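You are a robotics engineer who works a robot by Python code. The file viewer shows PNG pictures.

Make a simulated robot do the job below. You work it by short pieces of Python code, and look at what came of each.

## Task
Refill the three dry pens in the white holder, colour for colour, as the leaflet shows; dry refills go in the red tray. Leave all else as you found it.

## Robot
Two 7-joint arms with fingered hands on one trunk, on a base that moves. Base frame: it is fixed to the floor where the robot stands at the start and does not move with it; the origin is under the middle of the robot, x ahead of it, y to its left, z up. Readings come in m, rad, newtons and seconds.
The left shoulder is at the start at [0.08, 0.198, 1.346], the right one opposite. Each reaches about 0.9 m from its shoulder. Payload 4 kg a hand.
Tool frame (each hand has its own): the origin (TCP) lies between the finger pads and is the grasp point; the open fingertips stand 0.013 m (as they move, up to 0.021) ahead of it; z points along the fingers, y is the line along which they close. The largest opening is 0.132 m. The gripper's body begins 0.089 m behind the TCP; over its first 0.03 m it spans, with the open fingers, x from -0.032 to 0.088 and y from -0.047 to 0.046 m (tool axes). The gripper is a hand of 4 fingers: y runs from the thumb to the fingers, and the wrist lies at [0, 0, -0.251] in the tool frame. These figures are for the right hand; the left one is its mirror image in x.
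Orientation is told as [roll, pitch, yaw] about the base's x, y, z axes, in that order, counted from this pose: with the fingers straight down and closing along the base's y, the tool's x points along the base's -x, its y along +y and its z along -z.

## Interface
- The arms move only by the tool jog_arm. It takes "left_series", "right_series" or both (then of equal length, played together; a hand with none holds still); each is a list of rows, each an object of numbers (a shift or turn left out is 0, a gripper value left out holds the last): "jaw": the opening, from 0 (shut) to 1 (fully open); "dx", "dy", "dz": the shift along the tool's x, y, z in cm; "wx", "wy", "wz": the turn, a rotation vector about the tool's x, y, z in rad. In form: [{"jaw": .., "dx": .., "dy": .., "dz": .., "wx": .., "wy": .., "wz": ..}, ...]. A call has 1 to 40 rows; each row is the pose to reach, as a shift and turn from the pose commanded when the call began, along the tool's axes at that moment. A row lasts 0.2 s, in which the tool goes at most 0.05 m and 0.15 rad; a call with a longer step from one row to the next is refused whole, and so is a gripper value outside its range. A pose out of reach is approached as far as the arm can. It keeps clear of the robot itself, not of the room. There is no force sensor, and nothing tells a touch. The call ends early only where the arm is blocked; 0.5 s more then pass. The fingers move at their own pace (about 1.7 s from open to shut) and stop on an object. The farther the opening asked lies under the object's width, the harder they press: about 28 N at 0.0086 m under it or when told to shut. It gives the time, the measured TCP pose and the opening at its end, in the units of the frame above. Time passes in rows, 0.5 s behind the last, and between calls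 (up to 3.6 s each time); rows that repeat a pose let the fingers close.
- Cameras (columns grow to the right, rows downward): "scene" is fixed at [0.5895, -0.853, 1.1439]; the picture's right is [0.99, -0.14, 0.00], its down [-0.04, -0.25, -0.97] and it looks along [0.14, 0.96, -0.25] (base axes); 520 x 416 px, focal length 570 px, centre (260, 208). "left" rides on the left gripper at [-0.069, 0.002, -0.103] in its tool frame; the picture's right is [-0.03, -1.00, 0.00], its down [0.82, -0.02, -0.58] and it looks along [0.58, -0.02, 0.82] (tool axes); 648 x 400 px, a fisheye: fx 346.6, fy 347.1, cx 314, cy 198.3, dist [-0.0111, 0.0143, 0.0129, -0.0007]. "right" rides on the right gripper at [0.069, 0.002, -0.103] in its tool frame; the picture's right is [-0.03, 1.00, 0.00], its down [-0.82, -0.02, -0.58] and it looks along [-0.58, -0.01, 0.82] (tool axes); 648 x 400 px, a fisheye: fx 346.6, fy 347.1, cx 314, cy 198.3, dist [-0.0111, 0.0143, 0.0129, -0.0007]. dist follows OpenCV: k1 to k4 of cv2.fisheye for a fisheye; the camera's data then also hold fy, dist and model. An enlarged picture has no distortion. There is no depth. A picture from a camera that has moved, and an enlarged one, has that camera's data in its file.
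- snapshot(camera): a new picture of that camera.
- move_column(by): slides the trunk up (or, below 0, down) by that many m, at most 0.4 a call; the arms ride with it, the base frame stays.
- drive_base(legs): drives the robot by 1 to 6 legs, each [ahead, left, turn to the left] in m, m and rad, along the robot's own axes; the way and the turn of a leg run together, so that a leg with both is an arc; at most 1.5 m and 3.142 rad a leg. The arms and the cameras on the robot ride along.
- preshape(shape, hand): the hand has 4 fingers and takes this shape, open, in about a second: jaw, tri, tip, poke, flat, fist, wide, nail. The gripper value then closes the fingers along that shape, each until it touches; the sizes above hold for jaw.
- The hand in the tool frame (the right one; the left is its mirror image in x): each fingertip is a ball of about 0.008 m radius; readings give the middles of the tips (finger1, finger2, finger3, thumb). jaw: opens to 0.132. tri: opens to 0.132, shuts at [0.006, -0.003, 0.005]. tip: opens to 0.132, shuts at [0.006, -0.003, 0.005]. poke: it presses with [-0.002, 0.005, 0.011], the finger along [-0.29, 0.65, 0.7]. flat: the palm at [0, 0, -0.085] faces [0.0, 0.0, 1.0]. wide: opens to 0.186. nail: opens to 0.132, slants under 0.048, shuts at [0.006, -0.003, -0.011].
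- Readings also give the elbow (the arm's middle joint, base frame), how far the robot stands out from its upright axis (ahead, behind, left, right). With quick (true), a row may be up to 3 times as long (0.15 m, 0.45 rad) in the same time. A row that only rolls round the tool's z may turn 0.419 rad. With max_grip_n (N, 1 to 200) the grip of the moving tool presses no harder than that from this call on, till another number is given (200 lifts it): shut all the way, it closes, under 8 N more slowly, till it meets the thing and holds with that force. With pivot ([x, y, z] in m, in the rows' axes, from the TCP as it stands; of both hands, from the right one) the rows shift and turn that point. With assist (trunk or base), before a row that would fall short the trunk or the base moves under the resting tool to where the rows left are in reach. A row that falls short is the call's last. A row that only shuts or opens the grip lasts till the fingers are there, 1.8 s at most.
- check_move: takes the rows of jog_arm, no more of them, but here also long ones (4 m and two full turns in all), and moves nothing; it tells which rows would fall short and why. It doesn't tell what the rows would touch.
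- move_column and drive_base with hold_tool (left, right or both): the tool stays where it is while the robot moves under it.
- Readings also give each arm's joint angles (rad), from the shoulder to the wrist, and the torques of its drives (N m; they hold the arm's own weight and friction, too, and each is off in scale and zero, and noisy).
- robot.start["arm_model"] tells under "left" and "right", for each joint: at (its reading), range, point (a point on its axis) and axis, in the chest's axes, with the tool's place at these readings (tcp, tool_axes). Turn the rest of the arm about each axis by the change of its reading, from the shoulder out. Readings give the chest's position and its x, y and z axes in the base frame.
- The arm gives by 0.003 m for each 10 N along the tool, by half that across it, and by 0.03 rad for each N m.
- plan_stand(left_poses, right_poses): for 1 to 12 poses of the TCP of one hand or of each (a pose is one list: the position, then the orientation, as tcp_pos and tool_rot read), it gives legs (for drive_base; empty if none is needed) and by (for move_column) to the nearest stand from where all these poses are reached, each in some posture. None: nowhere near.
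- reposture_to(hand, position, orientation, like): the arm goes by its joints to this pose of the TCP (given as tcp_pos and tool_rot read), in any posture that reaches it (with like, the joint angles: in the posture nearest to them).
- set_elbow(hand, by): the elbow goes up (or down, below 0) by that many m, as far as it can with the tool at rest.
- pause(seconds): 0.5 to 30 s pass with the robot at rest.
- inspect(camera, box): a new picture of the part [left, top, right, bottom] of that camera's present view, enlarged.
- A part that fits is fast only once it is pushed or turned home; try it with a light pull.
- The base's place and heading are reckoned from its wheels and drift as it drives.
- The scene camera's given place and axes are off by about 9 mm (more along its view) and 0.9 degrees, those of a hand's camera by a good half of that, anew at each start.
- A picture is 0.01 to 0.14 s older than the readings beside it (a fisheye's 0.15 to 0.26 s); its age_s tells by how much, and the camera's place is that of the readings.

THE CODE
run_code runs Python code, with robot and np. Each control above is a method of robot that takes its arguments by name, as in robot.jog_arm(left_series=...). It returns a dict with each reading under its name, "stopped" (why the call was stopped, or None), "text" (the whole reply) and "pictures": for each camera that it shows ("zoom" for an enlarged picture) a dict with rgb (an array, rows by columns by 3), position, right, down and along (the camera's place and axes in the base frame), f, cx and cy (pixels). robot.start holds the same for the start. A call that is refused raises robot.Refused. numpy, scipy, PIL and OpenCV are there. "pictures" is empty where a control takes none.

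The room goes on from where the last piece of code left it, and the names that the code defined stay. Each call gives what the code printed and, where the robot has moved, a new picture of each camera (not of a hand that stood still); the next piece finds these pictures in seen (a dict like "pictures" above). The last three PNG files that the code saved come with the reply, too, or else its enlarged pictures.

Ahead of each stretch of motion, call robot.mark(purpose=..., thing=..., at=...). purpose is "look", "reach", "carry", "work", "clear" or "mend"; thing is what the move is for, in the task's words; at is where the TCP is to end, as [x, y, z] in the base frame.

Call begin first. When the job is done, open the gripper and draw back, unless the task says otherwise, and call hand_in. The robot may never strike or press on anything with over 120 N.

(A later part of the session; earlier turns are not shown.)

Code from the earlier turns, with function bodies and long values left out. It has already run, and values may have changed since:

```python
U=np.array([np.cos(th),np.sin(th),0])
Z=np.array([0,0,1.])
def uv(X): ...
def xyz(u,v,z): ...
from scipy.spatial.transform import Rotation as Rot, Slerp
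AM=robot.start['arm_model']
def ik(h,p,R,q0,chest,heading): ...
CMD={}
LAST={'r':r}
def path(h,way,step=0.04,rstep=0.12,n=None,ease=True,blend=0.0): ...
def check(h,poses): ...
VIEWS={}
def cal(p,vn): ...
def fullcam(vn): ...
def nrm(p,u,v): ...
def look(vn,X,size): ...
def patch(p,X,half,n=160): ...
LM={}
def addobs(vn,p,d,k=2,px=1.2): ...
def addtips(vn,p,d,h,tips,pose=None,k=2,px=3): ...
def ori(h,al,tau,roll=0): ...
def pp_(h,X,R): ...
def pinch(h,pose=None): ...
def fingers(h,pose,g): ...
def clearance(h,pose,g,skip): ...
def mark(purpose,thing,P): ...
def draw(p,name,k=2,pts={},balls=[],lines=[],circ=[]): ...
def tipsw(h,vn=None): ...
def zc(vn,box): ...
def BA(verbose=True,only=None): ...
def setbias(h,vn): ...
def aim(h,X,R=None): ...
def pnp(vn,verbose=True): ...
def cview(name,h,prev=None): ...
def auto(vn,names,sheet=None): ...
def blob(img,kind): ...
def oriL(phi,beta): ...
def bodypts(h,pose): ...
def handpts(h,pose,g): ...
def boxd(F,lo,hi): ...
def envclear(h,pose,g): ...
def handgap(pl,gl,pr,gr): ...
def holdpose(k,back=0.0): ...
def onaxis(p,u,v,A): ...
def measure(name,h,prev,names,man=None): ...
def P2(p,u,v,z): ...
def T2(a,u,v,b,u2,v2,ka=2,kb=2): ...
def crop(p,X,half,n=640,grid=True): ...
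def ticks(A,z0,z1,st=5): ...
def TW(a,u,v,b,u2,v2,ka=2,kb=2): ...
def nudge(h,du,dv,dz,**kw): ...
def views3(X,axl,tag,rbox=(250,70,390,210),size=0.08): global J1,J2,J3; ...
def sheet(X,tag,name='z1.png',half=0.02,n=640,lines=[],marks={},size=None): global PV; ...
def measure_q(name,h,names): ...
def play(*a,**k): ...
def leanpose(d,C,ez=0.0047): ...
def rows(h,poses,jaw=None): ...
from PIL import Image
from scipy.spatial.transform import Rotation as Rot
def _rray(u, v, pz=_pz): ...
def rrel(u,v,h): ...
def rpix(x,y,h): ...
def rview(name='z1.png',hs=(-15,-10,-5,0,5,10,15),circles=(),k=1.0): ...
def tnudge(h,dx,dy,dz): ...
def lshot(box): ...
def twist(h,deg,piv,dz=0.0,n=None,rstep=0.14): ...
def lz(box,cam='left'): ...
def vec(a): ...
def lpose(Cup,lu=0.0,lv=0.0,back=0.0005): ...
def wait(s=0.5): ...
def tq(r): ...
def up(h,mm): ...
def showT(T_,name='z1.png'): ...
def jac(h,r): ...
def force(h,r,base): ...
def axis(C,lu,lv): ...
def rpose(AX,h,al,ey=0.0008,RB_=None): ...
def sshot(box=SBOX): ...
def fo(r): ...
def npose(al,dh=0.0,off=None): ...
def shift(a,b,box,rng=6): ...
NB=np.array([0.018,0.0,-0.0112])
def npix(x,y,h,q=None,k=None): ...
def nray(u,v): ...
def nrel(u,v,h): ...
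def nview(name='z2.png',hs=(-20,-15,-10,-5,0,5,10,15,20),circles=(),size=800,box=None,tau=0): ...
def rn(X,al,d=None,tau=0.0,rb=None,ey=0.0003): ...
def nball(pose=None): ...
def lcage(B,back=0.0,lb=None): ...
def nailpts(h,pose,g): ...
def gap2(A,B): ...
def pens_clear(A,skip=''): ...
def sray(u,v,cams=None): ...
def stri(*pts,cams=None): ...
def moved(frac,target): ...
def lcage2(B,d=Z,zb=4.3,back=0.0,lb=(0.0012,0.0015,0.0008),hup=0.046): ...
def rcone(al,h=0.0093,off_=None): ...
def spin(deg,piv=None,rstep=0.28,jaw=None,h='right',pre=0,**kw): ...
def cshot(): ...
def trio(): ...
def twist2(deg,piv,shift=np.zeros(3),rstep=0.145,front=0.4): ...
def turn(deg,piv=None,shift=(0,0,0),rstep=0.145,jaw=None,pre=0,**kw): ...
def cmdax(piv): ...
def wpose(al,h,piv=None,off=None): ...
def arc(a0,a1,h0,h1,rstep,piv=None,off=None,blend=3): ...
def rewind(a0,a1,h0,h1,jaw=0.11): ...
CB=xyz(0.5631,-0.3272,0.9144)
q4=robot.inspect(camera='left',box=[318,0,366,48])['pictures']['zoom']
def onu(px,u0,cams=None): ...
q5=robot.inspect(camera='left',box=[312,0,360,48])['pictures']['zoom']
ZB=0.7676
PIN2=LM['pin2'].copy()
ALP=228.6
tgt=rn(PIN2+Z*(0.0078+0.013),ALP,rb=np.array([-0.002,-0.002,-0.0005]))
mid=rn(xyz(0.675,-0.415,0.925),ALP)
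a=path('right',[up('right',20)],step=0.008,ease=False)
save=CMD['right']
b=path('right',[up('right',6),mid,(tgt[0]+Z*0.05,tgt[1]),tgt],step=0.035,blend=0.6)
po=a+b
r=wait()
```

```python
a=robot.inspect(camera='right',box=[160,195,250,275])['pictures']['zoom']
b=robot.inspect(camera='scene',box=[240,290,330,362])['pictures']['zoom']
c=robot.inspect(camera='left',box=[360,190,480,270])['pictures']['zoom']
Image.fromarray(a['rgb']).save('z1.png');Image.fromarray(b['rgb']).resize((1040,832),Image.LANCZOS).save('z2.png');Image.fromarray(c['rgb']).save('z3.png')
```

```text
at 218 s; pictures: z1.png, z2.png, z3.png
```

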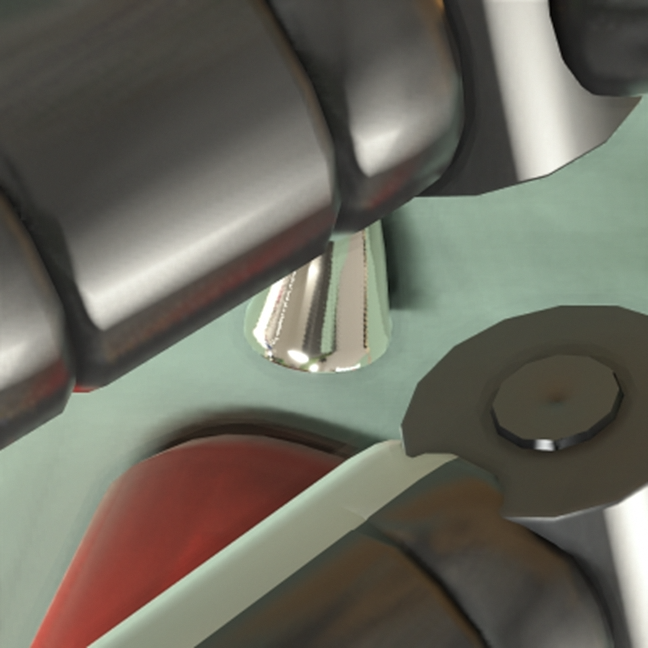

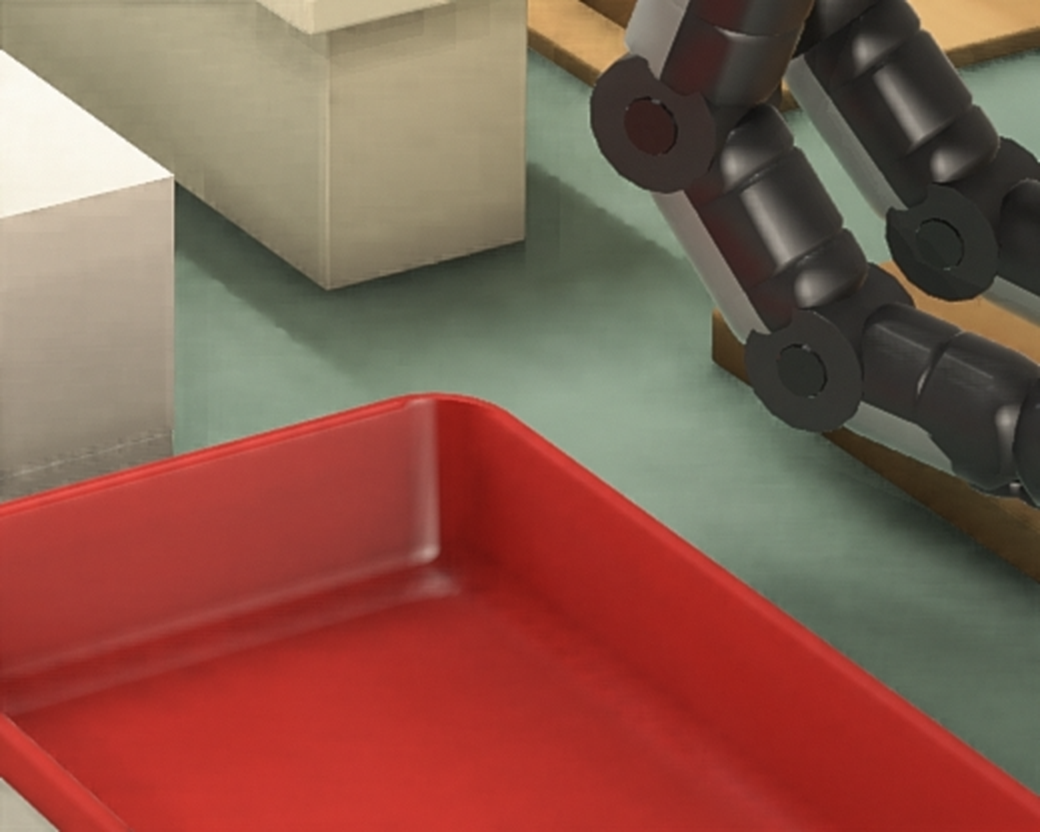

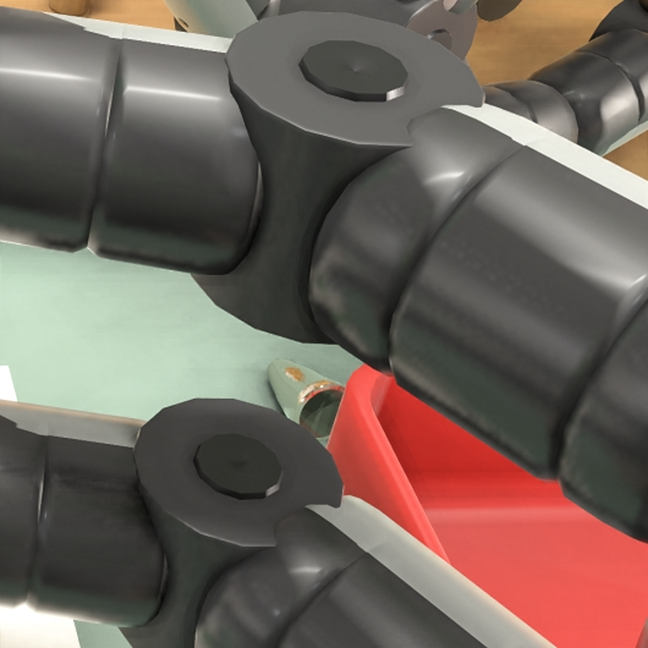

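```python
sheet(xyz(0.635,-0.385,0.766),'d3','z1.png',half=0.03)
print(uv(PV[0]['position']),uv(PV[2]['position']))
print('right true ball',uv(VIEWS['Rd3']['fit'][0]+VIEWS['Rd3']['fit'][1]@NB),'cmd',uv(CMD['right'][0]+CMD['right'][1]@NB))
print(sorted(LM.keys()))
```

```text
[ 0.7458 -0.408   0.8755] [ 0.4709 -0.3144  0.9268]
right true ball [ 0.7012 -0.4305  0.7885] cmd [ 0.7013 -0.4302  0.7889]
['Bb', 'Bg', 'Bk', 'Bp', 'By', 'FAb', 'FAg', 'FAk', 'FAp', 'bc', 'cBL', 'cBR', 'cFL', 'cFR', 'cFRb', 'dotb', 'dotg', 'dotk', 'dotp', 'doty', 'gear', 'gr1', 'gr2', 'holeb', 'holeg', 'holek', 'holep', 'holey', 'peg1', 'peg2', 'peg3', 'peg5', 'pin1', 'pin2', 'pin3', 'pin5', 'r4', 'r5', 'rg', 'rp', 'ry', 'teal', 'tg', 'topb', 'topg', 'topk', 'topp', 'topy', 'tp', 'ty', 'w1', 'w2']
at 218 s; pictures: z1.png
```

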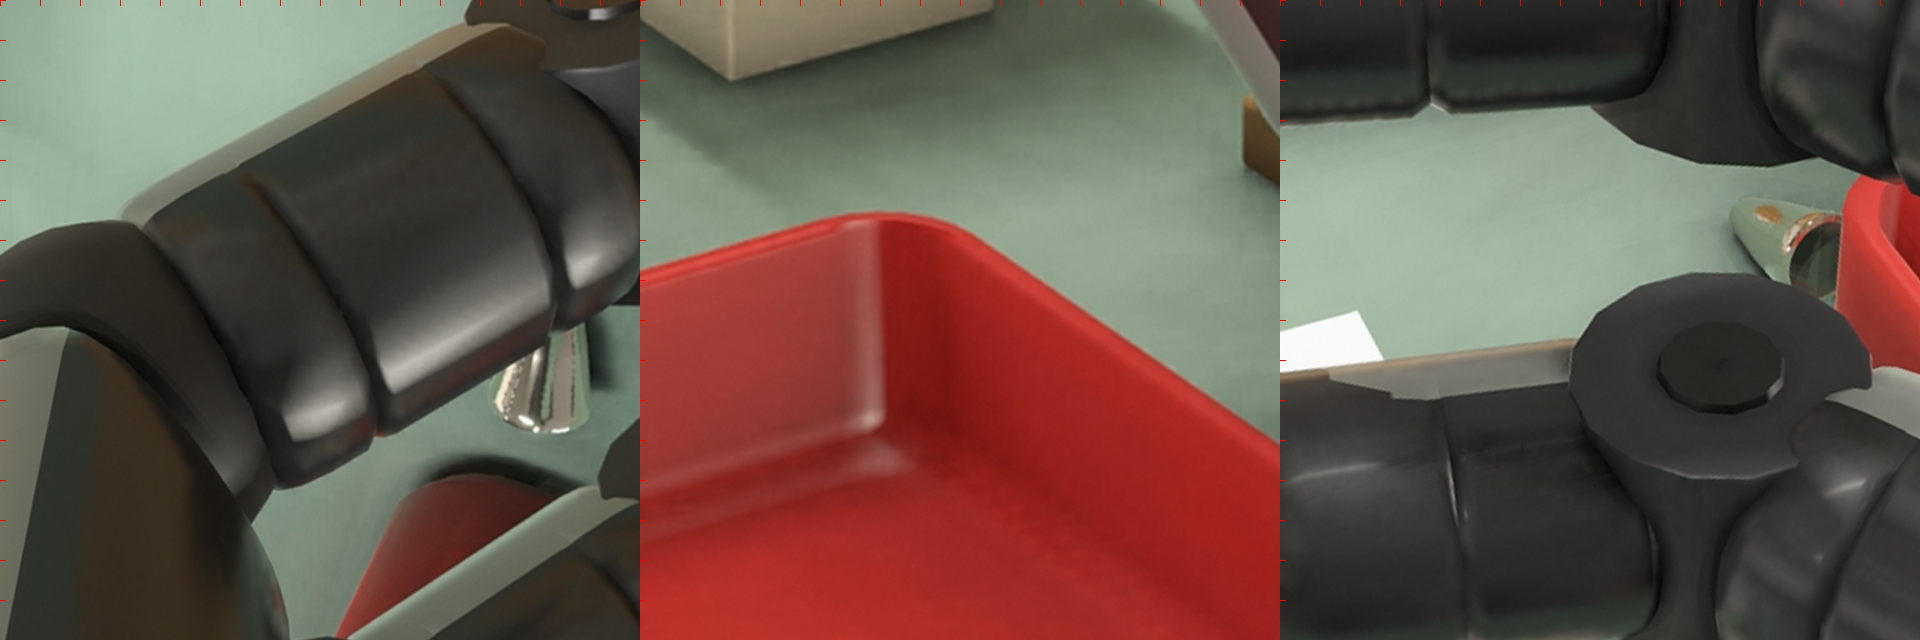

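```python
def onzs(px,z0,cams=None):
    o,dd=sray(*px,cams); return uv(o+dd*(z0-o[2])/dd[2])
Xrim=stri((540,403),(1820,258))
print('rim by z',onzs((540,403),0.7657),onzs((1820,258),0.7657))
print('tip',onzs((1742,212),0.7632))
print('tray corner top'); stri((640+240,214),(1862,182))
print('tray corner bottom',onzs((460,472),0.7615),onzs((540,490),0.7615),onzs((410,490),0.7615))
print('cream',onzs((640+95,78),0.7612),onzs((640+353,14),0.7612),'board',onzs((640+605,160),0.7612))
sheet(xyz(0.62,-0.41,0.775),'d4','z1.png',half=0.1)
```

```text
uvz [ 0.6351 -0.4074  0.7658] res [0.7, 0.7]
rim by z [ 0.6353 -0.4068  0.7657] [ 0.6351 -0.4082  0.7657]
tip [ 0.6471 -0.4057  0.7632]
tray corner top
uvz [ 0.6165 -0.4014  0.7898] res [1.1, 1.1]
tray corner bottom [ 0.6176 -0.4018  0.7615] [ 0.6197 -0.4099  0.7615] [ 0.6121 -0.3976  0.7615]
cream [ 0.6505 -0.3196  0.7612] [ 0.6806 -0.3209  0.7612] board [ 0.6827 -0.363   0.7612]
at 218 s; pictures: z1.png
```

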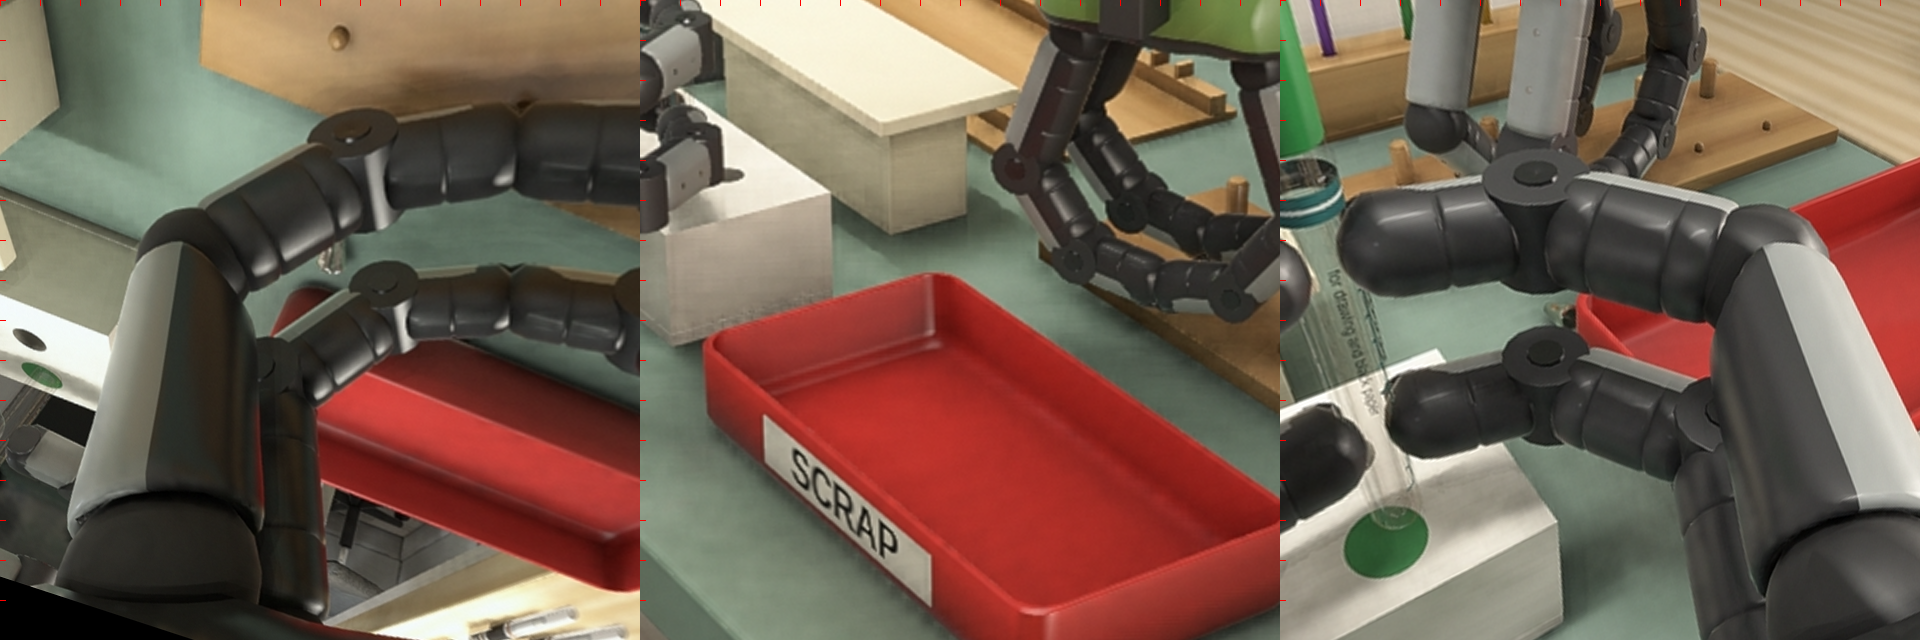

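```python
CONE_RIM=xyz(0.6351,-0.4075,0.7658); CONE_TIP=xyz(0.6475,-0.4057,0.763)
sheet(xyz(0.567,-0.3277,0.915),'d5','z3.png',half=0.02)
Xn=stri((973,255),(1594,237)); Xt=stri((974,85),(1594,62)); Xs=stri((967,415),(1597,405))
Xg=Xn.copy(); Xg[2]=0.9257
AL=111.6
tgt=rn(Xg,AL,rb=np.array([-0.0015,-0.0015,-0.0005]))
w1=(CMD['right'][0]+Z*0.06,CMD['right'][1])
w2=rn(xyz(0.63,-0.38,0.955),150)
w3=(tgt[0]+Z*0.028,tgt[1])
po=path('right',[w1,w2,w3,tgt],step=0.04,rstep=0.13,blend=0.6)
print(len(po)); check('right',po)
mark('reach','dry refill of the green pen',tgt[0])
r=play(right=po,rjaw=0.11,quiet=True); r=wait(); fo(r); print(r['stopped'],r['left_fingertips'])
nview('z2.png',circles=[(-6.2,1.7),(-9,3.7)])
sheet(Xn,'e1','z1.png',half=0.02)
```

```text
uvz [ 0.5679 -0.3276  0.9196] res [0.5, 0.5]
uvz [ 0.568  -0.3276  0.9305] res [0.4, 0.4]
uvz [ 0.5675 -0.3277  0.9091] res [0.4, 0.4]
23
every row is in reach
right fingertips at the last pose, as now bent (base frame): [[0.644, -0.097, 0.927], [0.631, -0.063, 0.926], [0.64, -0.06, 0.927], [0.655, -0.094, 0.927]]
223.1 L [ 0.2 -0.  -0.3] R [-0.3 -0.4 -0. ] j7 0.17 gap 0.0135 [0.0182, 0.015, -0.0107] [0.0186, -0.0151, -0.0102]
None [[-0.0178, 0.0101, -0.0116], [0.0182, 0.0103, -0.0122], [0.0175, -0.0092, -0.0123], [-0.0186, -0.0105, -0.012]]
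at 223 s; pictures: scene, right, z3.png, z2.png, z1.png
```

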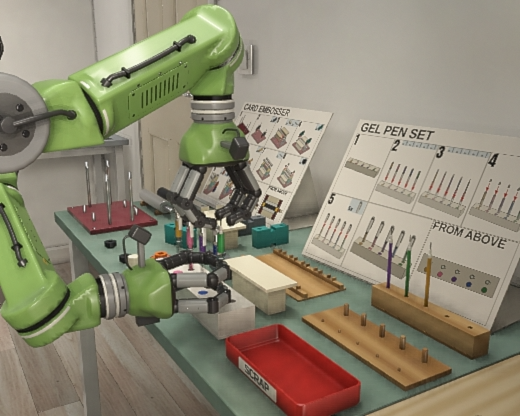

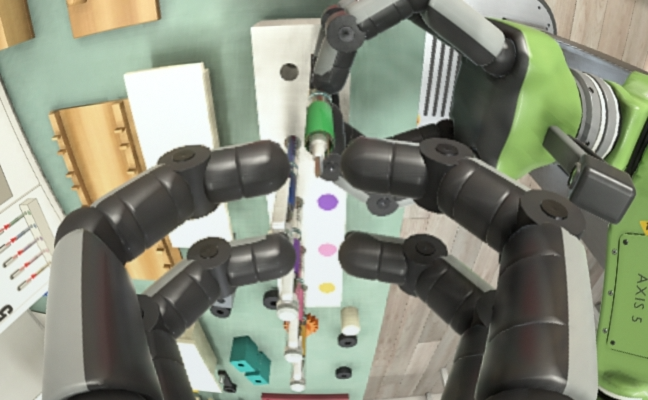

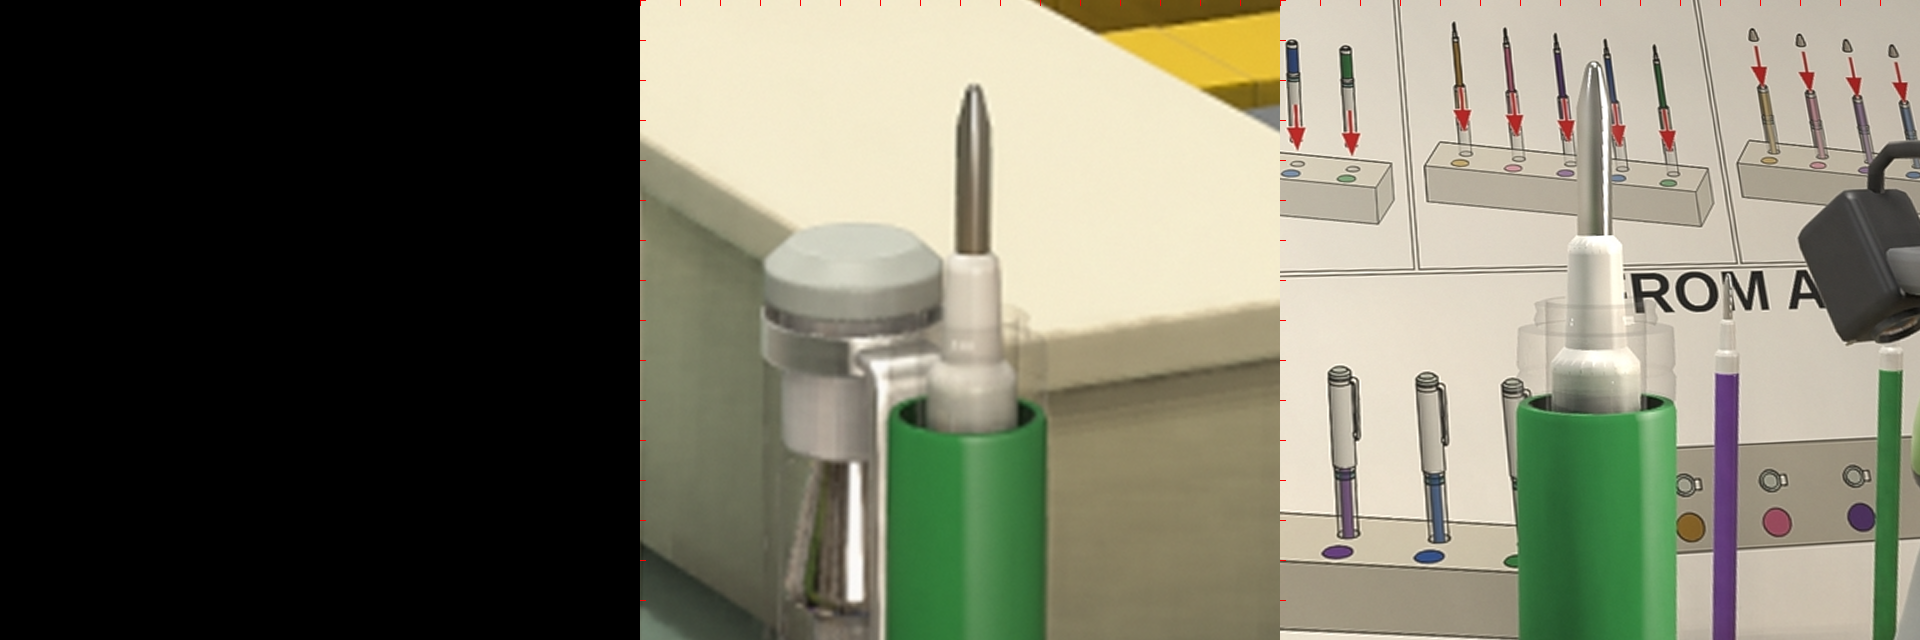

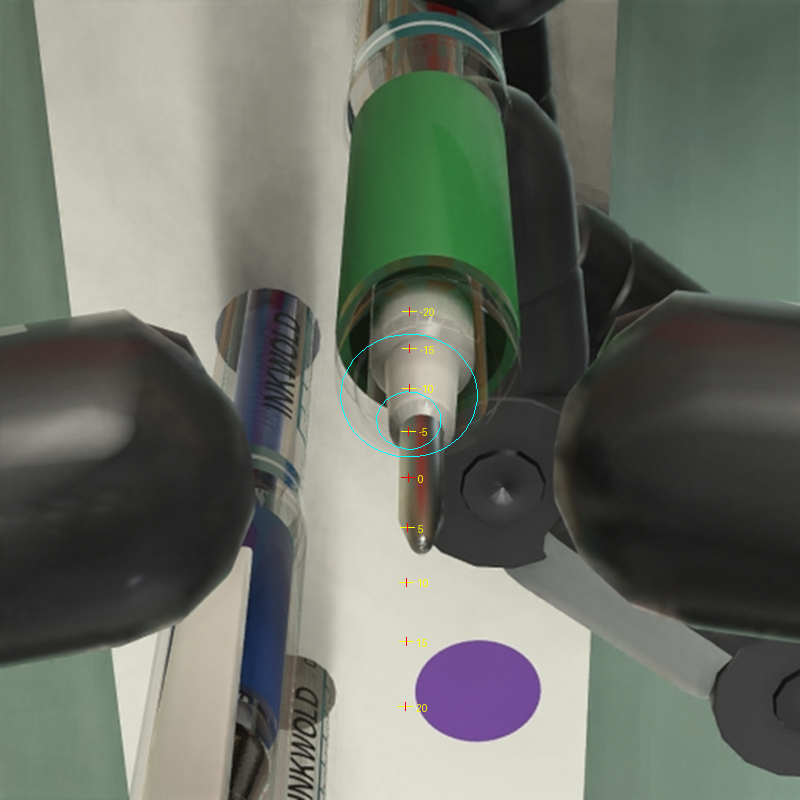

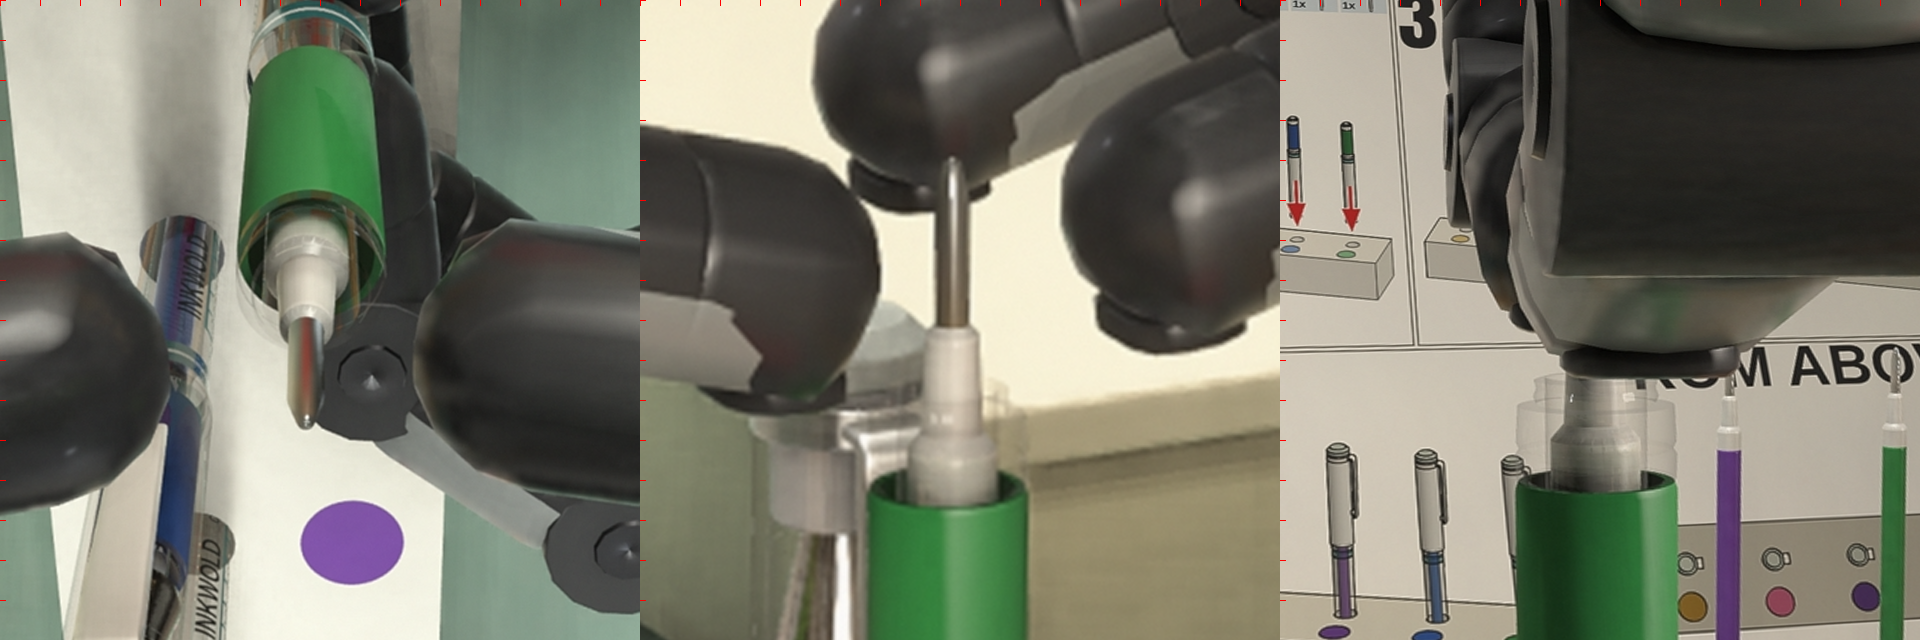

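```python
p1=tnudge('right',-0.8,0.7,0)
r=play(right=[p1,p1],rjaw=[0.11,0],max_grip_n=10,quiet=True); fo(r)
mark('carry','dry refill of the green pen',up('right',125)[0])
po=path('right',[up('right',20)],step=0.008,ease=False)
r=play(right=po,rjaw=0,quiet=True); r=wait(); fo(r); print(r['stopped'],r['left_fingertips'])
nview('z2.png',circles=[(-6.2,1.7)])
sheet(Xn+0.01*Z,'e2','z1.png',half=0.025)
```

```text
224.4 L [ 0.5 -0.2 -0.3] R [0.7 0.  0.7] j7 0.26 gap 0.0 [0.0185, 0.0062, -0.011] [0.0183, -0.0086, -0.0109]
225.9 L [-0.7  0.1 -0.4] R [ 0.4 -0.3 -0.4] j7 0.18 gap 0.0 [0.018, 0.007, -0.0113] [0.0182, -0.0068, -0.0106]
None [[-0.0178, 0.0101, -0.0116], [0.0182, 0.0103, -0.0122], [0.0175, -0.0092, -0.0123], [-0.0186, -0.0105, -0.012]]
at 226 s; pictures: scene, right, z2.png, z1.png
```

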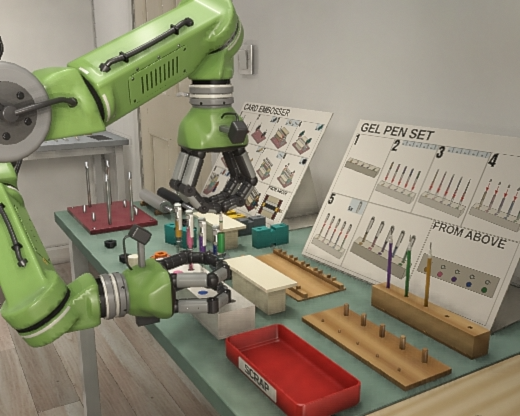

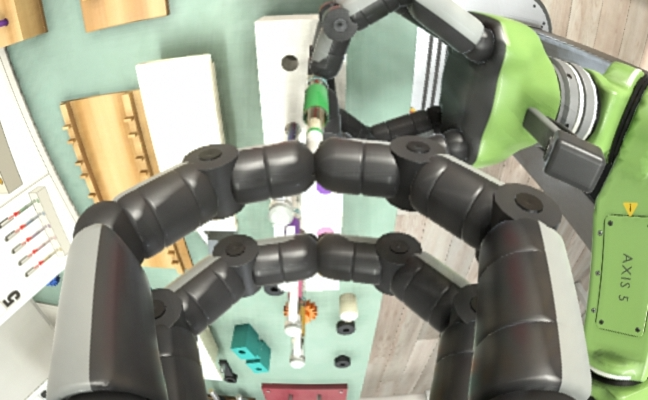

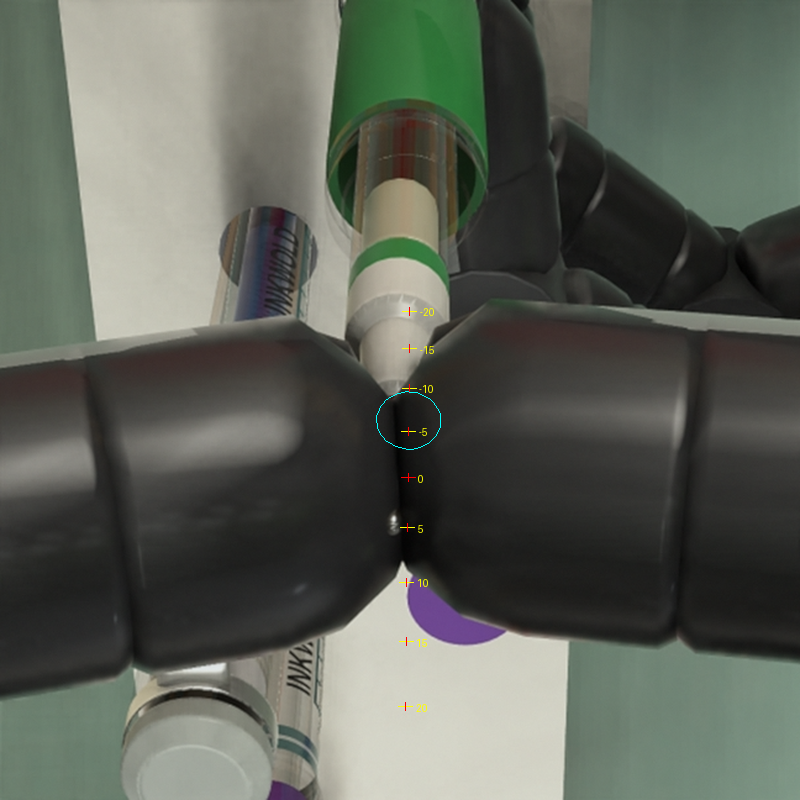

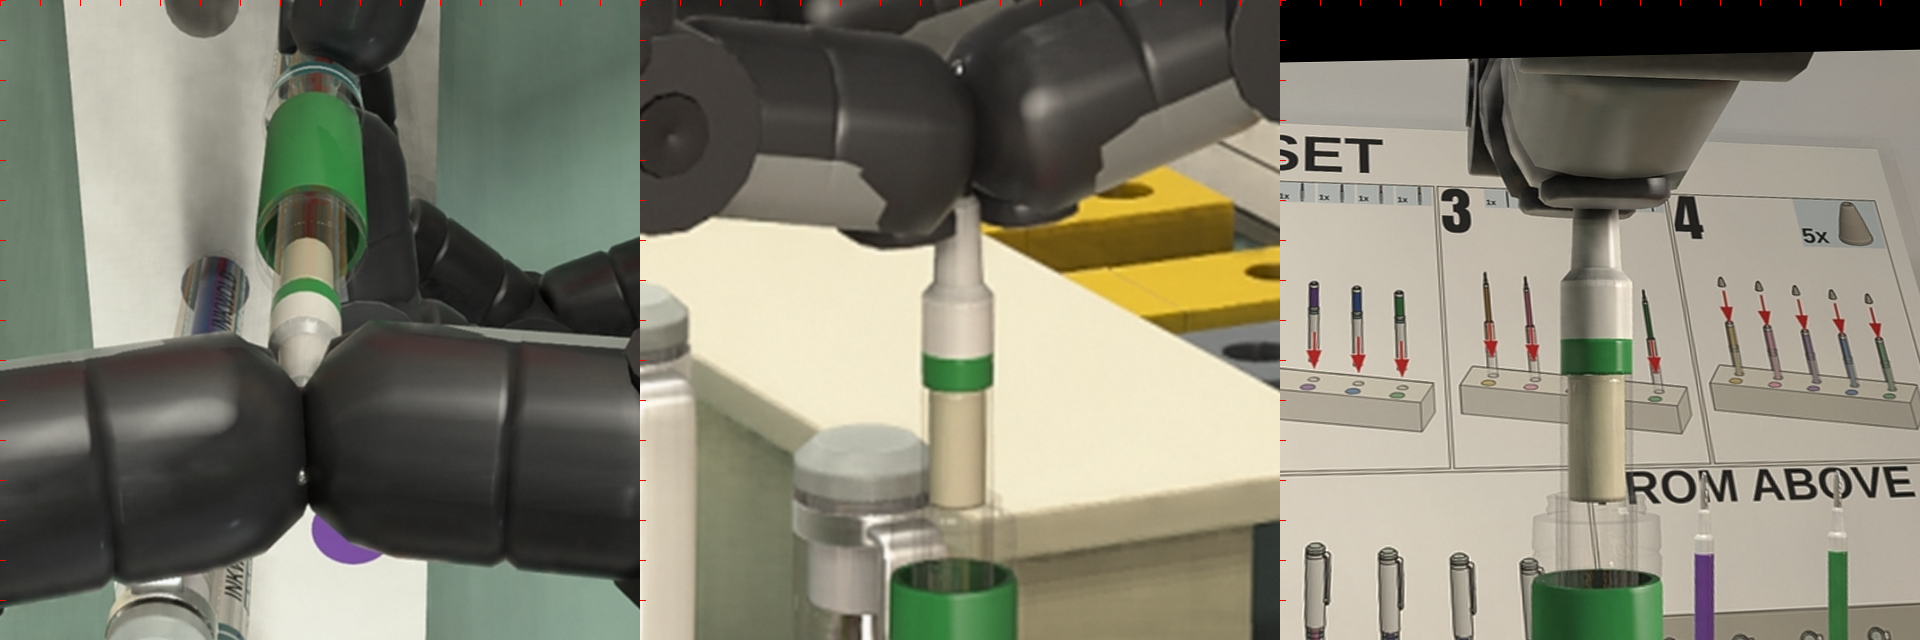

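```python
LREF=0.123
def seq(h,*parts):
    "chain several path() pieces; each part = (way, kwargs)"
    save=CMD[h]; out=[]
    for way,kw in parts:
        p=path(h,way,**kw); out+=p; CMD[h]=p[-1]
    CMD[h]=save; return out
def traypose(u,tau=58,vb=-0.422,zb=0.771):
    t=np.radians(tau); return rn(xyz(u,vb-LREF*np.sin(t),zb+LREF*np.cos(t)),111.6,tau=tau)
top=up('right',106)
tg=traypose(0.59)
print('tool z',uv(tg[1][:,2]),'x',uv(tg[1][:,0]))
m1=rn(xyz(0.58,-0.44,1.052),111.6,tau=4)
m2=rn(xyz(0.59,-0.525,0.96),111.6,tau=30)
po=seq('right',([top],dict(step=0.025)),([m1,m2,tg],dict(step=0.042,rstep=0.12,blend=0.7)))
print(len(po)); check('right',po)
for P,R in po: print(uv(P+R@NB).round(3),uv(P+R@(NB+[0,0,LREF])).round(3))
```

```text
tool z [ 0.0001  0.848  -0.5299] x [-0.0001 -0.5299 -0.848 ]
20
right hand would fall short: row 5, 6, 7, 8, 9, 10, 11, 12, 13, 14, 15, 16, 17, 18, 19, 20 (row 5: joint 3, 6 at its end (1 is at the shoulder); short by 0.017 m and 0.0 rad; another posture of the arm reaches the last pose; with assist the robot looks for a place from which the rows are in reach)
right fingertips at the last pose, as now bent (base frame): [[0.736, -0.275, 0.837], [0.73, -0.257, 0.867], [0.741, -0.252, 0.867], [0.749, -0.27, 0.837]]
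[ 0.569 -0.325  0.955] [ 0.569 -0.325  0.832]
[ 0.569 -0.325  0.977] [ 0.569 -0.325  0.854]
[ 0.569 -0.325  0.999] [ 0.569 -0.325  0.876]
[ 0.569 -0.325  1.021] [ 0.569 -0.325  0.898]
[ 0.569 -0.325  1.043] [ 0.569 -0.325  0.92 ]
[ 0.569 -0.325  1.052] [ 0.569 -0.325  0.929]
[ 0.57  -0.332  1.052] [ 0.57  -0.332  0.929]
[ 0.572 -0.354  1.052] [ 0.572 -0.351  0.929]
[ 0.576 -0.389  1.052] [ 0.576 -0.384  0.929]
[ 0.58  -0.426  1.05 ] [ 0.58  -0.419  0.927]
[ 0.583 -0.455  1.036] [ 0.583 -0.436  0.914]
[ 0.586 -0.476  1.013] [ 0.586 -0.444  0.894]
[ 0.588 -0.497  0.99 ] [ 0.588 -0.452  0.875]
[ 0.591 -0.516  0.966] [ 0.591 -0.458  0.858]
[ 0.591 -0.524  0.94 ] [ 0.592 -0.454  0.838]
[ 0.591 -0.525  0.911] [ 0.592 -0.444  0.818]
[ 0.591 -0.525  0.882] [ 0.592 -0.434  0.799]
[ 0.591 -0.525  0.857] [ 0.592 -0.427  0.783]
[ 0.591 -0.525  0.842] [ 0.592 -0.422  0.774]
[ 0.591 -0.525  0.836] [ 0.592 -0.421  0.771]
at 226 s; pictures: scene
```

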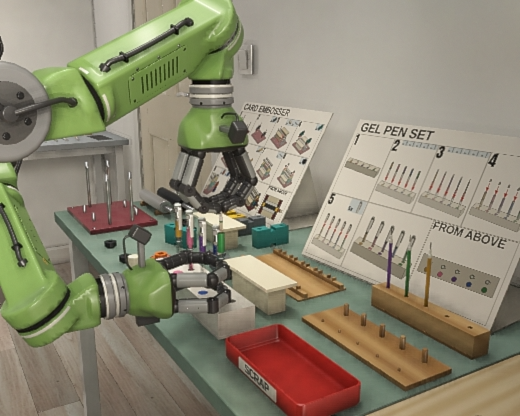

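```python
def st():
    r=LAST['r']; ax=np.array(r['chest axes']); return np.array(r['chest position']),np.arctan2(ax[0][1],ax[0][0]),{h:np.array(r[h+'_joint angles']) for h in('left','right')}
def track(h,poses,dz=0,q0=None,verbose=False):
    ch,hd,qq=st(); q=qq[h] if q0 is None else q0; lo,hi=np.array(AM[h]['range']).T; out=[]
    for P,R in poses:
        q,e=ik(h,P,R,q,ch+[0,0,dz],hd); out.append((q,e))
        if verbose: print(np.round(q,2),round(e*1000,1))
    return out
ch,hd,qq=st()
for dz in (0,0.03,0.06,0.09,0.12):
    qL,eL=track('left',[CMD['left']],dz)[-1]
    o=track('right',po,dz)
    print(dz,'L',np.round(qL,2),round(eL*1000,1),'R max err',round(max(e for q,e in o)*1000,1),'top',np.round(o[5][0],2),'tray',np.round(o[-1][0],2),round(o[-1][1]*1000,1))
o=track('right',po,0,verbose=True)
```

```text
0 L [-1.42  0.07  0.09  0.91  0.97  1.68  0.02] 0.0 R max err 19.9 top [-0.29 -0.88  1.66  1.33  1.85  2.86 -1.03] tray [ 0.78  0.17  0.69  0.4   2.71  2.68 -1.89] 0.0
0.03 L [-1.42  0.21 -0.01  0.71  0.94  1.7   0.17] 0.0 R max err 0.0 top [-0.29 -0.86  1.66  1.25  1.88  2.82 -0.99] tray [ 0.78  0.28  0.49  0.4   2.81  2.53 -1.82] 0.0
0.06 L [-1.42  0.51 -0.21  0.33  0.89  1.73  0.43] 4.6 R max err 0.0 top [-0.29 -0.8   1.5   1.32  1.97  2.72 -0.9 ] tray [ 0.78  0.5   0.04  0.59  2.86  2.45 -1.8 ] 0.0
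0.09 L [-1.42  0.49 -0.21  0.33  0.91  1.68  0.47] 24.8 R max err 18.3 top [-0.29 -0.75  1.35  1.38  2.06  2.62 -0.81] tray [ 0.79  0.6  -0.21  0.73  2.86  2.41 -1.79] 18.3
0.12 L [-1.41  0.47 -0.21  0.33  0.93  1.62  0.52] 45.3 R max err 39.3 top [-0.29 -0.7   1.23  1.41  2.16  2.5  -0.72] tray [ 0.8   0.57 -0.21  0.74  2.86  2.36 -1.78] 39.3
[-0.29 -0.7   1.27  1.42  2.04  2.64 -0.83] 0.0
[-0.29 -0.75  1.39  1.38  1.99  2.7  -0.89] 0.0
[-0.29 -0.81  1.52  1.32  1.94  2.76 -0.94] 0.0
[-0.29 -0.86  1.66  1.25  1.89  2.81 -0.98] 0.0
[-0.29 -0.87  1.66  1.3   1.85  2.86 -1.03] 13.0
[-0.29 -0.88  1.66  1.33  1.85  2.86 -1.03] 19.7
[-0.26 -0.89  1.66  1.33  1.85  2.86 -1.05] 19.6
[-0.18 -0.9   1.66  1.35  1.87  2.86 -1.13] 19.4
[-0.05 -0.9   1.66  1.35  1.89  2.86 -1.25] 19.9
[ 0.09 -0.87  1.66  1.31  1.92  2.86 -1.37] 19.9
[ 0.24 -0.81  1.66  1.21  2.02  2.86 -1.48] 14.0
[ 0.38 -0.74  1.66  1.06  2.12  2.86 -1.58] 4.7
[ 0.5  -0.63  1.62  0.9   2.22  2.86 -1.67] 0.0
[ 0.6  -0.49  1.52  0.77  2.3   2.86 -1.75] 0.0
[ 0.66 -0.37  1.39  0.68  2.38  2.85 -1.8 ] 0.0
[ 0.7  -0.25  1.24  0.62  2.47  2.83 -1.83] 0.0
[ 0.74 -0.12  1.06  0.55  2.55  2.79 -1.86] 0.0
[ 0.77  0.02  0.87  0.47  2.64  2.74 -1.88] 0.0
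[ 0.78  0.13  0.74  0.42  2.69  2.7  -1.89] 0.0
[ 0.78  0.17  0.69  0.4   2.71  2.68 -1.89] 0.0
at 226 s; pictures: none, as the robot has not moved
```

```python
def reach(name,poses,dz=0.035,h='right',q0=None):
    o=track(h,poses,dz,q0); lo,hi=np.array(AM[h]['range']).T
    q,e=o[-1]; print(name,'err',round(max(e for _,e in o)*1000,1),'q',np.round(q,2),'margin',np.round(np.minimum(q-lo,hi-q).min(),2)); return q
def lin(A,B,n=8):
    sl=Slerp([0,1],Rot.from_matrix([A[1],B[1]])); return [(A[0]+(B[0]-A[0])*t,sl(t).as_matrix()) for t in np.linspace(0,1,n)[1:]]
C0=CMD['right']
for dz in (0.035,0.045):
    print('dz',dz); reach('left',[CMD['left']],dz,'left')
    reach('top',lin(C0,rn(xyz(0.568,-0.328,1.052),111.6)),dz)
    for al in (48.6,174.6):
        reach('rack%d'%al,lin(C0,rn(xyz(0.8255,-0.433,0.88),al)),dz)
        reach('rackup%d'%al,lin(C0,rn(xyz(0.8255,-0.433,1.04),al)),dz)
    reach('rackY',lin(C0,rn(xyz(0.8255,-0.473,0.88),111.6)),dz)
    reach('cone',lin(C0,rn(xyz(0.637,-0.407,0.771),30,tau=8)),dz)
    reach('pin',lin(C0,rn(xyz(0.699,-0.4325,0.776),174.6)),dz)
    reach('cap',lin(C0,rn(xyz(0.695,-0.157,0.771),131)),dz)
    reach('peg5',lin(C0,rn(xyz(0.7424,-0.5514,0.82),111.6,tau=20)),dz)
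    for al in (111.6,90,70,50,30):
        reach('horiz%d'%al,lin(C0,rn(xyz(0.568,-0.328,0.94),al,tau=80),16),dz)
```

```text
dz 0.035
left err 0.0 q [-1.42  0.24 -0.03  0.66  0.93  1.7   0.2 ] margin 0.42
top err 0.0 q [-0.29 -0.85  1.63  1.26  1.9   2.8  -0.98] margin 0.02
rack48 err 0.0 q [0.04 0.77 0.13 0.55 2.6  1.74 0.5 ] margin 0.26
rackup48 err 0.0 q [0.04 0.64 0.5  0.75 2.21 2.43 0.11] margin 0.44
rack174 err 0.0 q [ 0.04  0.47  0.49  0.55  2.57  1.83 -1.74] margin 0.3
rackup174 err 0.0 q [ 0.04  0.38  0.98  0.49  2.28  2.34 -2.03] margin 0.46
rackY err 0.0 q [ 0.09  0.63  0.3   0.55  2.58  1.79 -0.68] margin 0.28
cone err 0.0 q [ 0.04 -0.18  0.43  1.24  2.69  1.62  0.88] margin 0.18
pin err 0.0 q [ 0.06 -0.04  0.61  0.84  2.63  1.69 -1.7 ] margin 0.24
cap err 0.0 q [-0.56  0.42  0.24  0.65  2.68  1.56 -0.26] margin 0.18
peg5 err 0.0 q [ 0.43  0.57  0.15  0.66  2.86  1.86 -1.08] margin 0.0
horiz111 err 49.6 q [ 0.58 -0.36  1.39  0.06  2.86  2.86 -1.97] margin 0.0
horiz90 err 137.7 q [ 0.77  0.01 -0.45  2.05  2.86  2.86 -1.5 ] margin 0.0
horiz70 err 134.5 q [ 1.57 -0.6  -0.45  2.26  2.86  2.86 -1.94] margin 0.0
horiz50 err 94.8 q [ 0.27 -0.49 -0.45  2.19  1.96 -0.86  3.  ] margin 0.0
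horiz30 err 48.5 q [-0.16 -0.68 -0.22  2.17  2.86 -0.14  1.92] margin 0.0
dz 0.045
left err 0.0 q [-1.42  0.33 -0.09  0.55  0.91  1.72  0.28] margin 0.36
top err 0.0 q [-0.29 -0.83  1.58  1.29  1.93  2.77 -0.95] margin 0.08
rack48 err 0.0 q [0.04 0.8  0.09 0.51 2.63 1.69 0.52] margin 0.23
rackup48 err 0.0 q [0.04 0.64 0.49 0.74 2.24 2.38 0.14] margin 0.48
rack174 err 0.0 q [ 0.04  0.49  0.46  0.54  2.58  1.79 -1.72] margin 0.28
rackup174 err 0.0 q [ 0.04  0.37  0.95  0.51  2.29  2.31 -2.02] margin 0.47
rackY err 0.0 q [ 0.09  0.66  0.26  0.53  2.61  1.74 -0.66] margin 0.26
cone err 0.0 q [ 0.04 -0.16  0.41  1.21  2.7   1.58  0.89] margin 0.16
pin err 0.0 q [ 0.06 -0.01  0.57  0.82  2.64  1.66 -1.68] margin 0.22
cap err 0.0 q [-0.56  0.45  0.2   0.61  2.71  1.5  -0.24] margin 0.16
peg5 err 1.5 q [ 0.43  0.73 -0.2   0.84  2.86  1.86 -1.08] margin 0.0
horiz111 err 49.6 q [ 0.58 -0.34  1.32  0.12  2.86  2.86 -1.97] margin 0.0
horiz90 err 134.2 q [ 0.79  0.01 -0.45  1.99  2.86  2.86 -1.55] margin 0.0
horiz70 err 132.5 q [ 1.56 -0.57 -0.45  2.22  2.86  2.86 -1.95] margin 0.0
horiz50 err 95.4 q [ 0.3  -0.47 -0.45  2.15  1.96 -0.9   3.  ] margin 0.0
horiz30 err 49.3 q [-0.16 -0.67 -0.22  2.13  2.86 -0.17  1.93] margin 0.0
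at 226 s; pictures: none, as the robot has not moved
```

```python
r0=LAST['r']
r=robot.move_column(by=0.04,hold_tool='left'); LAST['r']=r
print(r['stopped'], r['text'][:300])
r=wait(); fo(r)
dzc=np.array(r['chest position'])-np.array(r0['chest position'])
print('chest',dzc,'right',np.array(r['right_tcp_pos'])-r0['right_tcp_pos'],'left',np.array(r['left_tcp_pos'])-r0['left_tcp_pos'],r['left_fingertips'],r['left_joint angles'])
CMD['right']=(CMD['right'][0]+[0,0,0.04],CMD['right'][1])
sheet(xyz(0.567,-0.3277,0.88),'e3','z1.png',half=0.08)
print('left true',uv(pinch('left',VIEWS['Le3']['fit'])))
```

```text
None time: 227.3
left_tcp_pos: [0.6547, -0.0929, 0.8457]
left_tool_rot: [-1.535, -1.557, 1.841]
left_finger_gap: 0.0058
left_shape: nail
left_fingertips: [[-0.0178, 0.0101, -0.0116], [0.0182, 0.0103, -0.0122], [0.0175, -0.0092, -0.0123], [-0.0186, -0.0105, -0.012]]
left_joint angles: [-1.428, 0.227, 0.00
227.8 L [-0.1  0.5 -0.6] R [ 0.2 -0.4 -0.1] j7 0.18 gap 0.0 [0.018, 0.007, -0.0113] [0.0182, -0.0068, -0.0106]
chest [ 0.0009 -0.0014  0.0355] right [ 0.0006 -0.0019  0.0397] left [-0.0003  0.0002 -0.0001] [[-0.0178, 0.0101, -0.0116], [0.0182, 0.0103, -0.0122], [0.0175, -0.0092, -0.0123], [-0.0186, -0.0105, -0.012]] [-1.426, 0.225, 0.005, 0.632, 0.923, 1.714, 0.208]
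left true [ 0.5811 -0.3282  0.8637]
at 228 s; pictures: scene, right, z1.png
```

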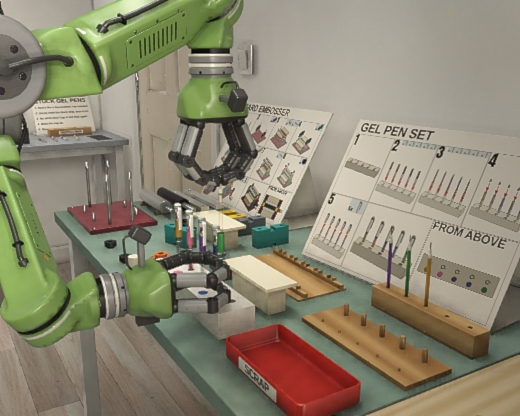

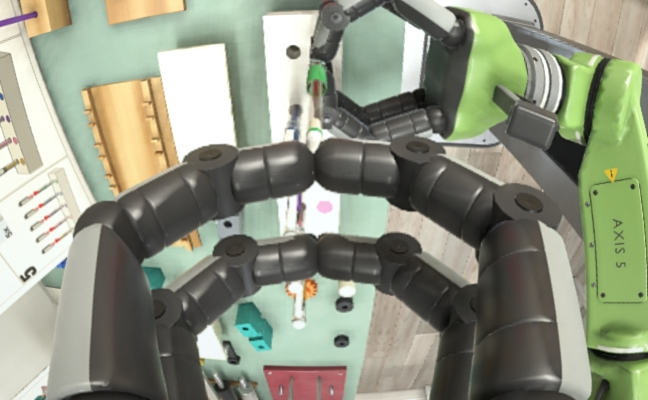

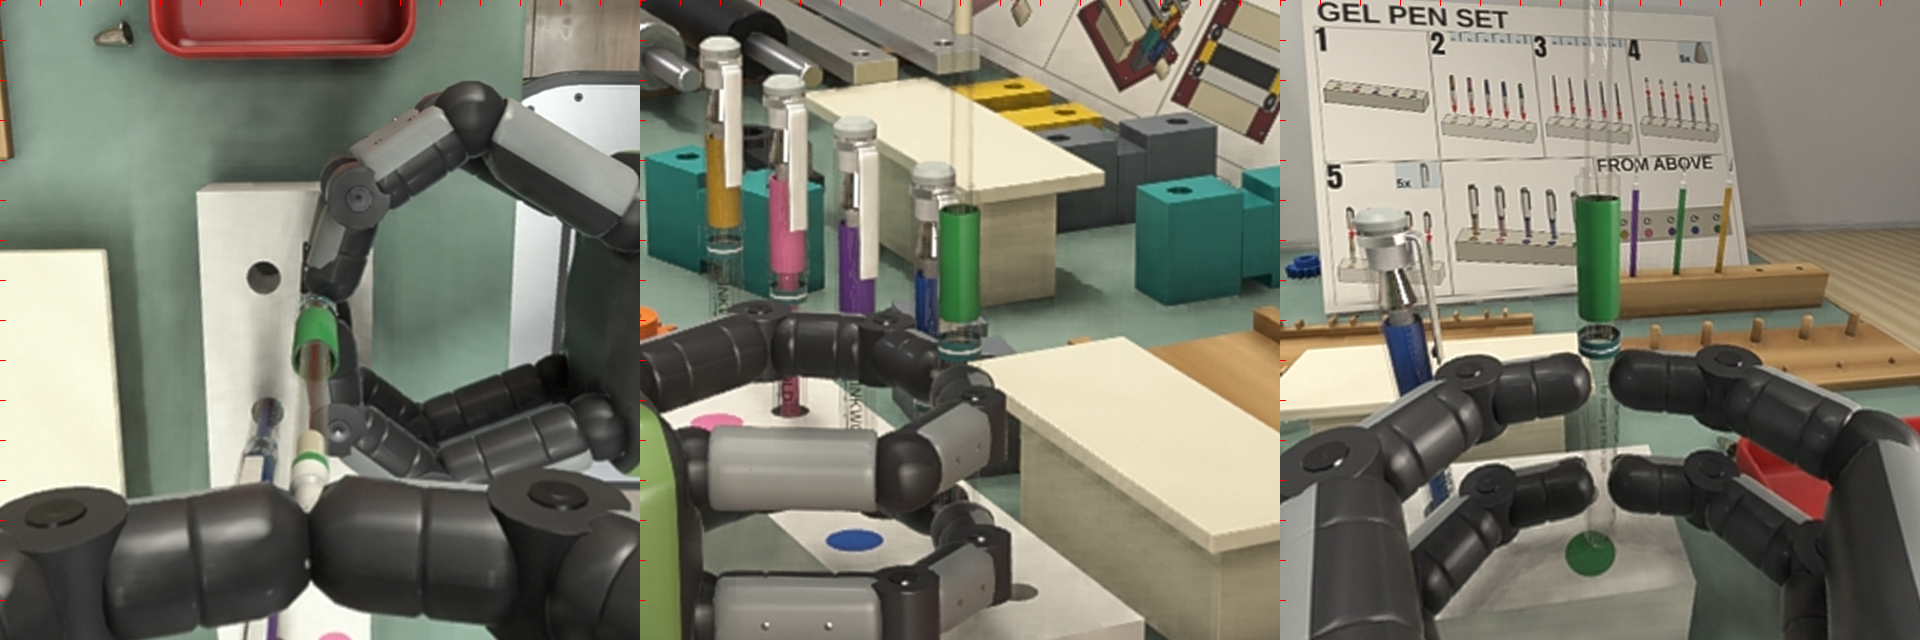

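```python
top=up('right',65)
tg=traypose(0.59)
m1=rn(xyz(0.58,-0.44,1.048),111.6,tau=5)
m2=rn(xyz(0.59,-0.525,0.96),111.6,tau=30)
po=seq('right',([top],dict(step=0.025)),([m1,m2,tg],dict(step=0.042,rstep=0.12,blend=0.7)))
txt=robot.check_move(right_series=rows('right',po))['text']; print(txt)
if txt.startswith('every row'):
    mark('carry','dry refill of the green pen',tg[0])
    r=play(right=po,rjaw=0,quiet=True); r=wait(); fo(r); print(r['stopped'],r['left_fingertips'],r['right_joint angles'])
    sheet(xyz(0.58,-0.47,0.79),'e4','z1.png',half=0.11)
    nview('z2.png')
```

```text
right hand would fall short: row 9, 10, 11, 12, 13, 14, 15, 16, 17, 18 (row 9: the arm would meet the robot's body; short by 0.028 m and 0.087 rad; another posture of the arm reaches the last pose; with assist the robot looks for a place from which the rows are in reach)
right fingertips at the last pose, as now bent (base frame): [[0.736, -0.275, 0.837], [0.73, -0.256, 0.867], [0.741, -0.252, 0.867], [0.749, -0.269, 0.837]]
at 228 s; pictures: scene
```

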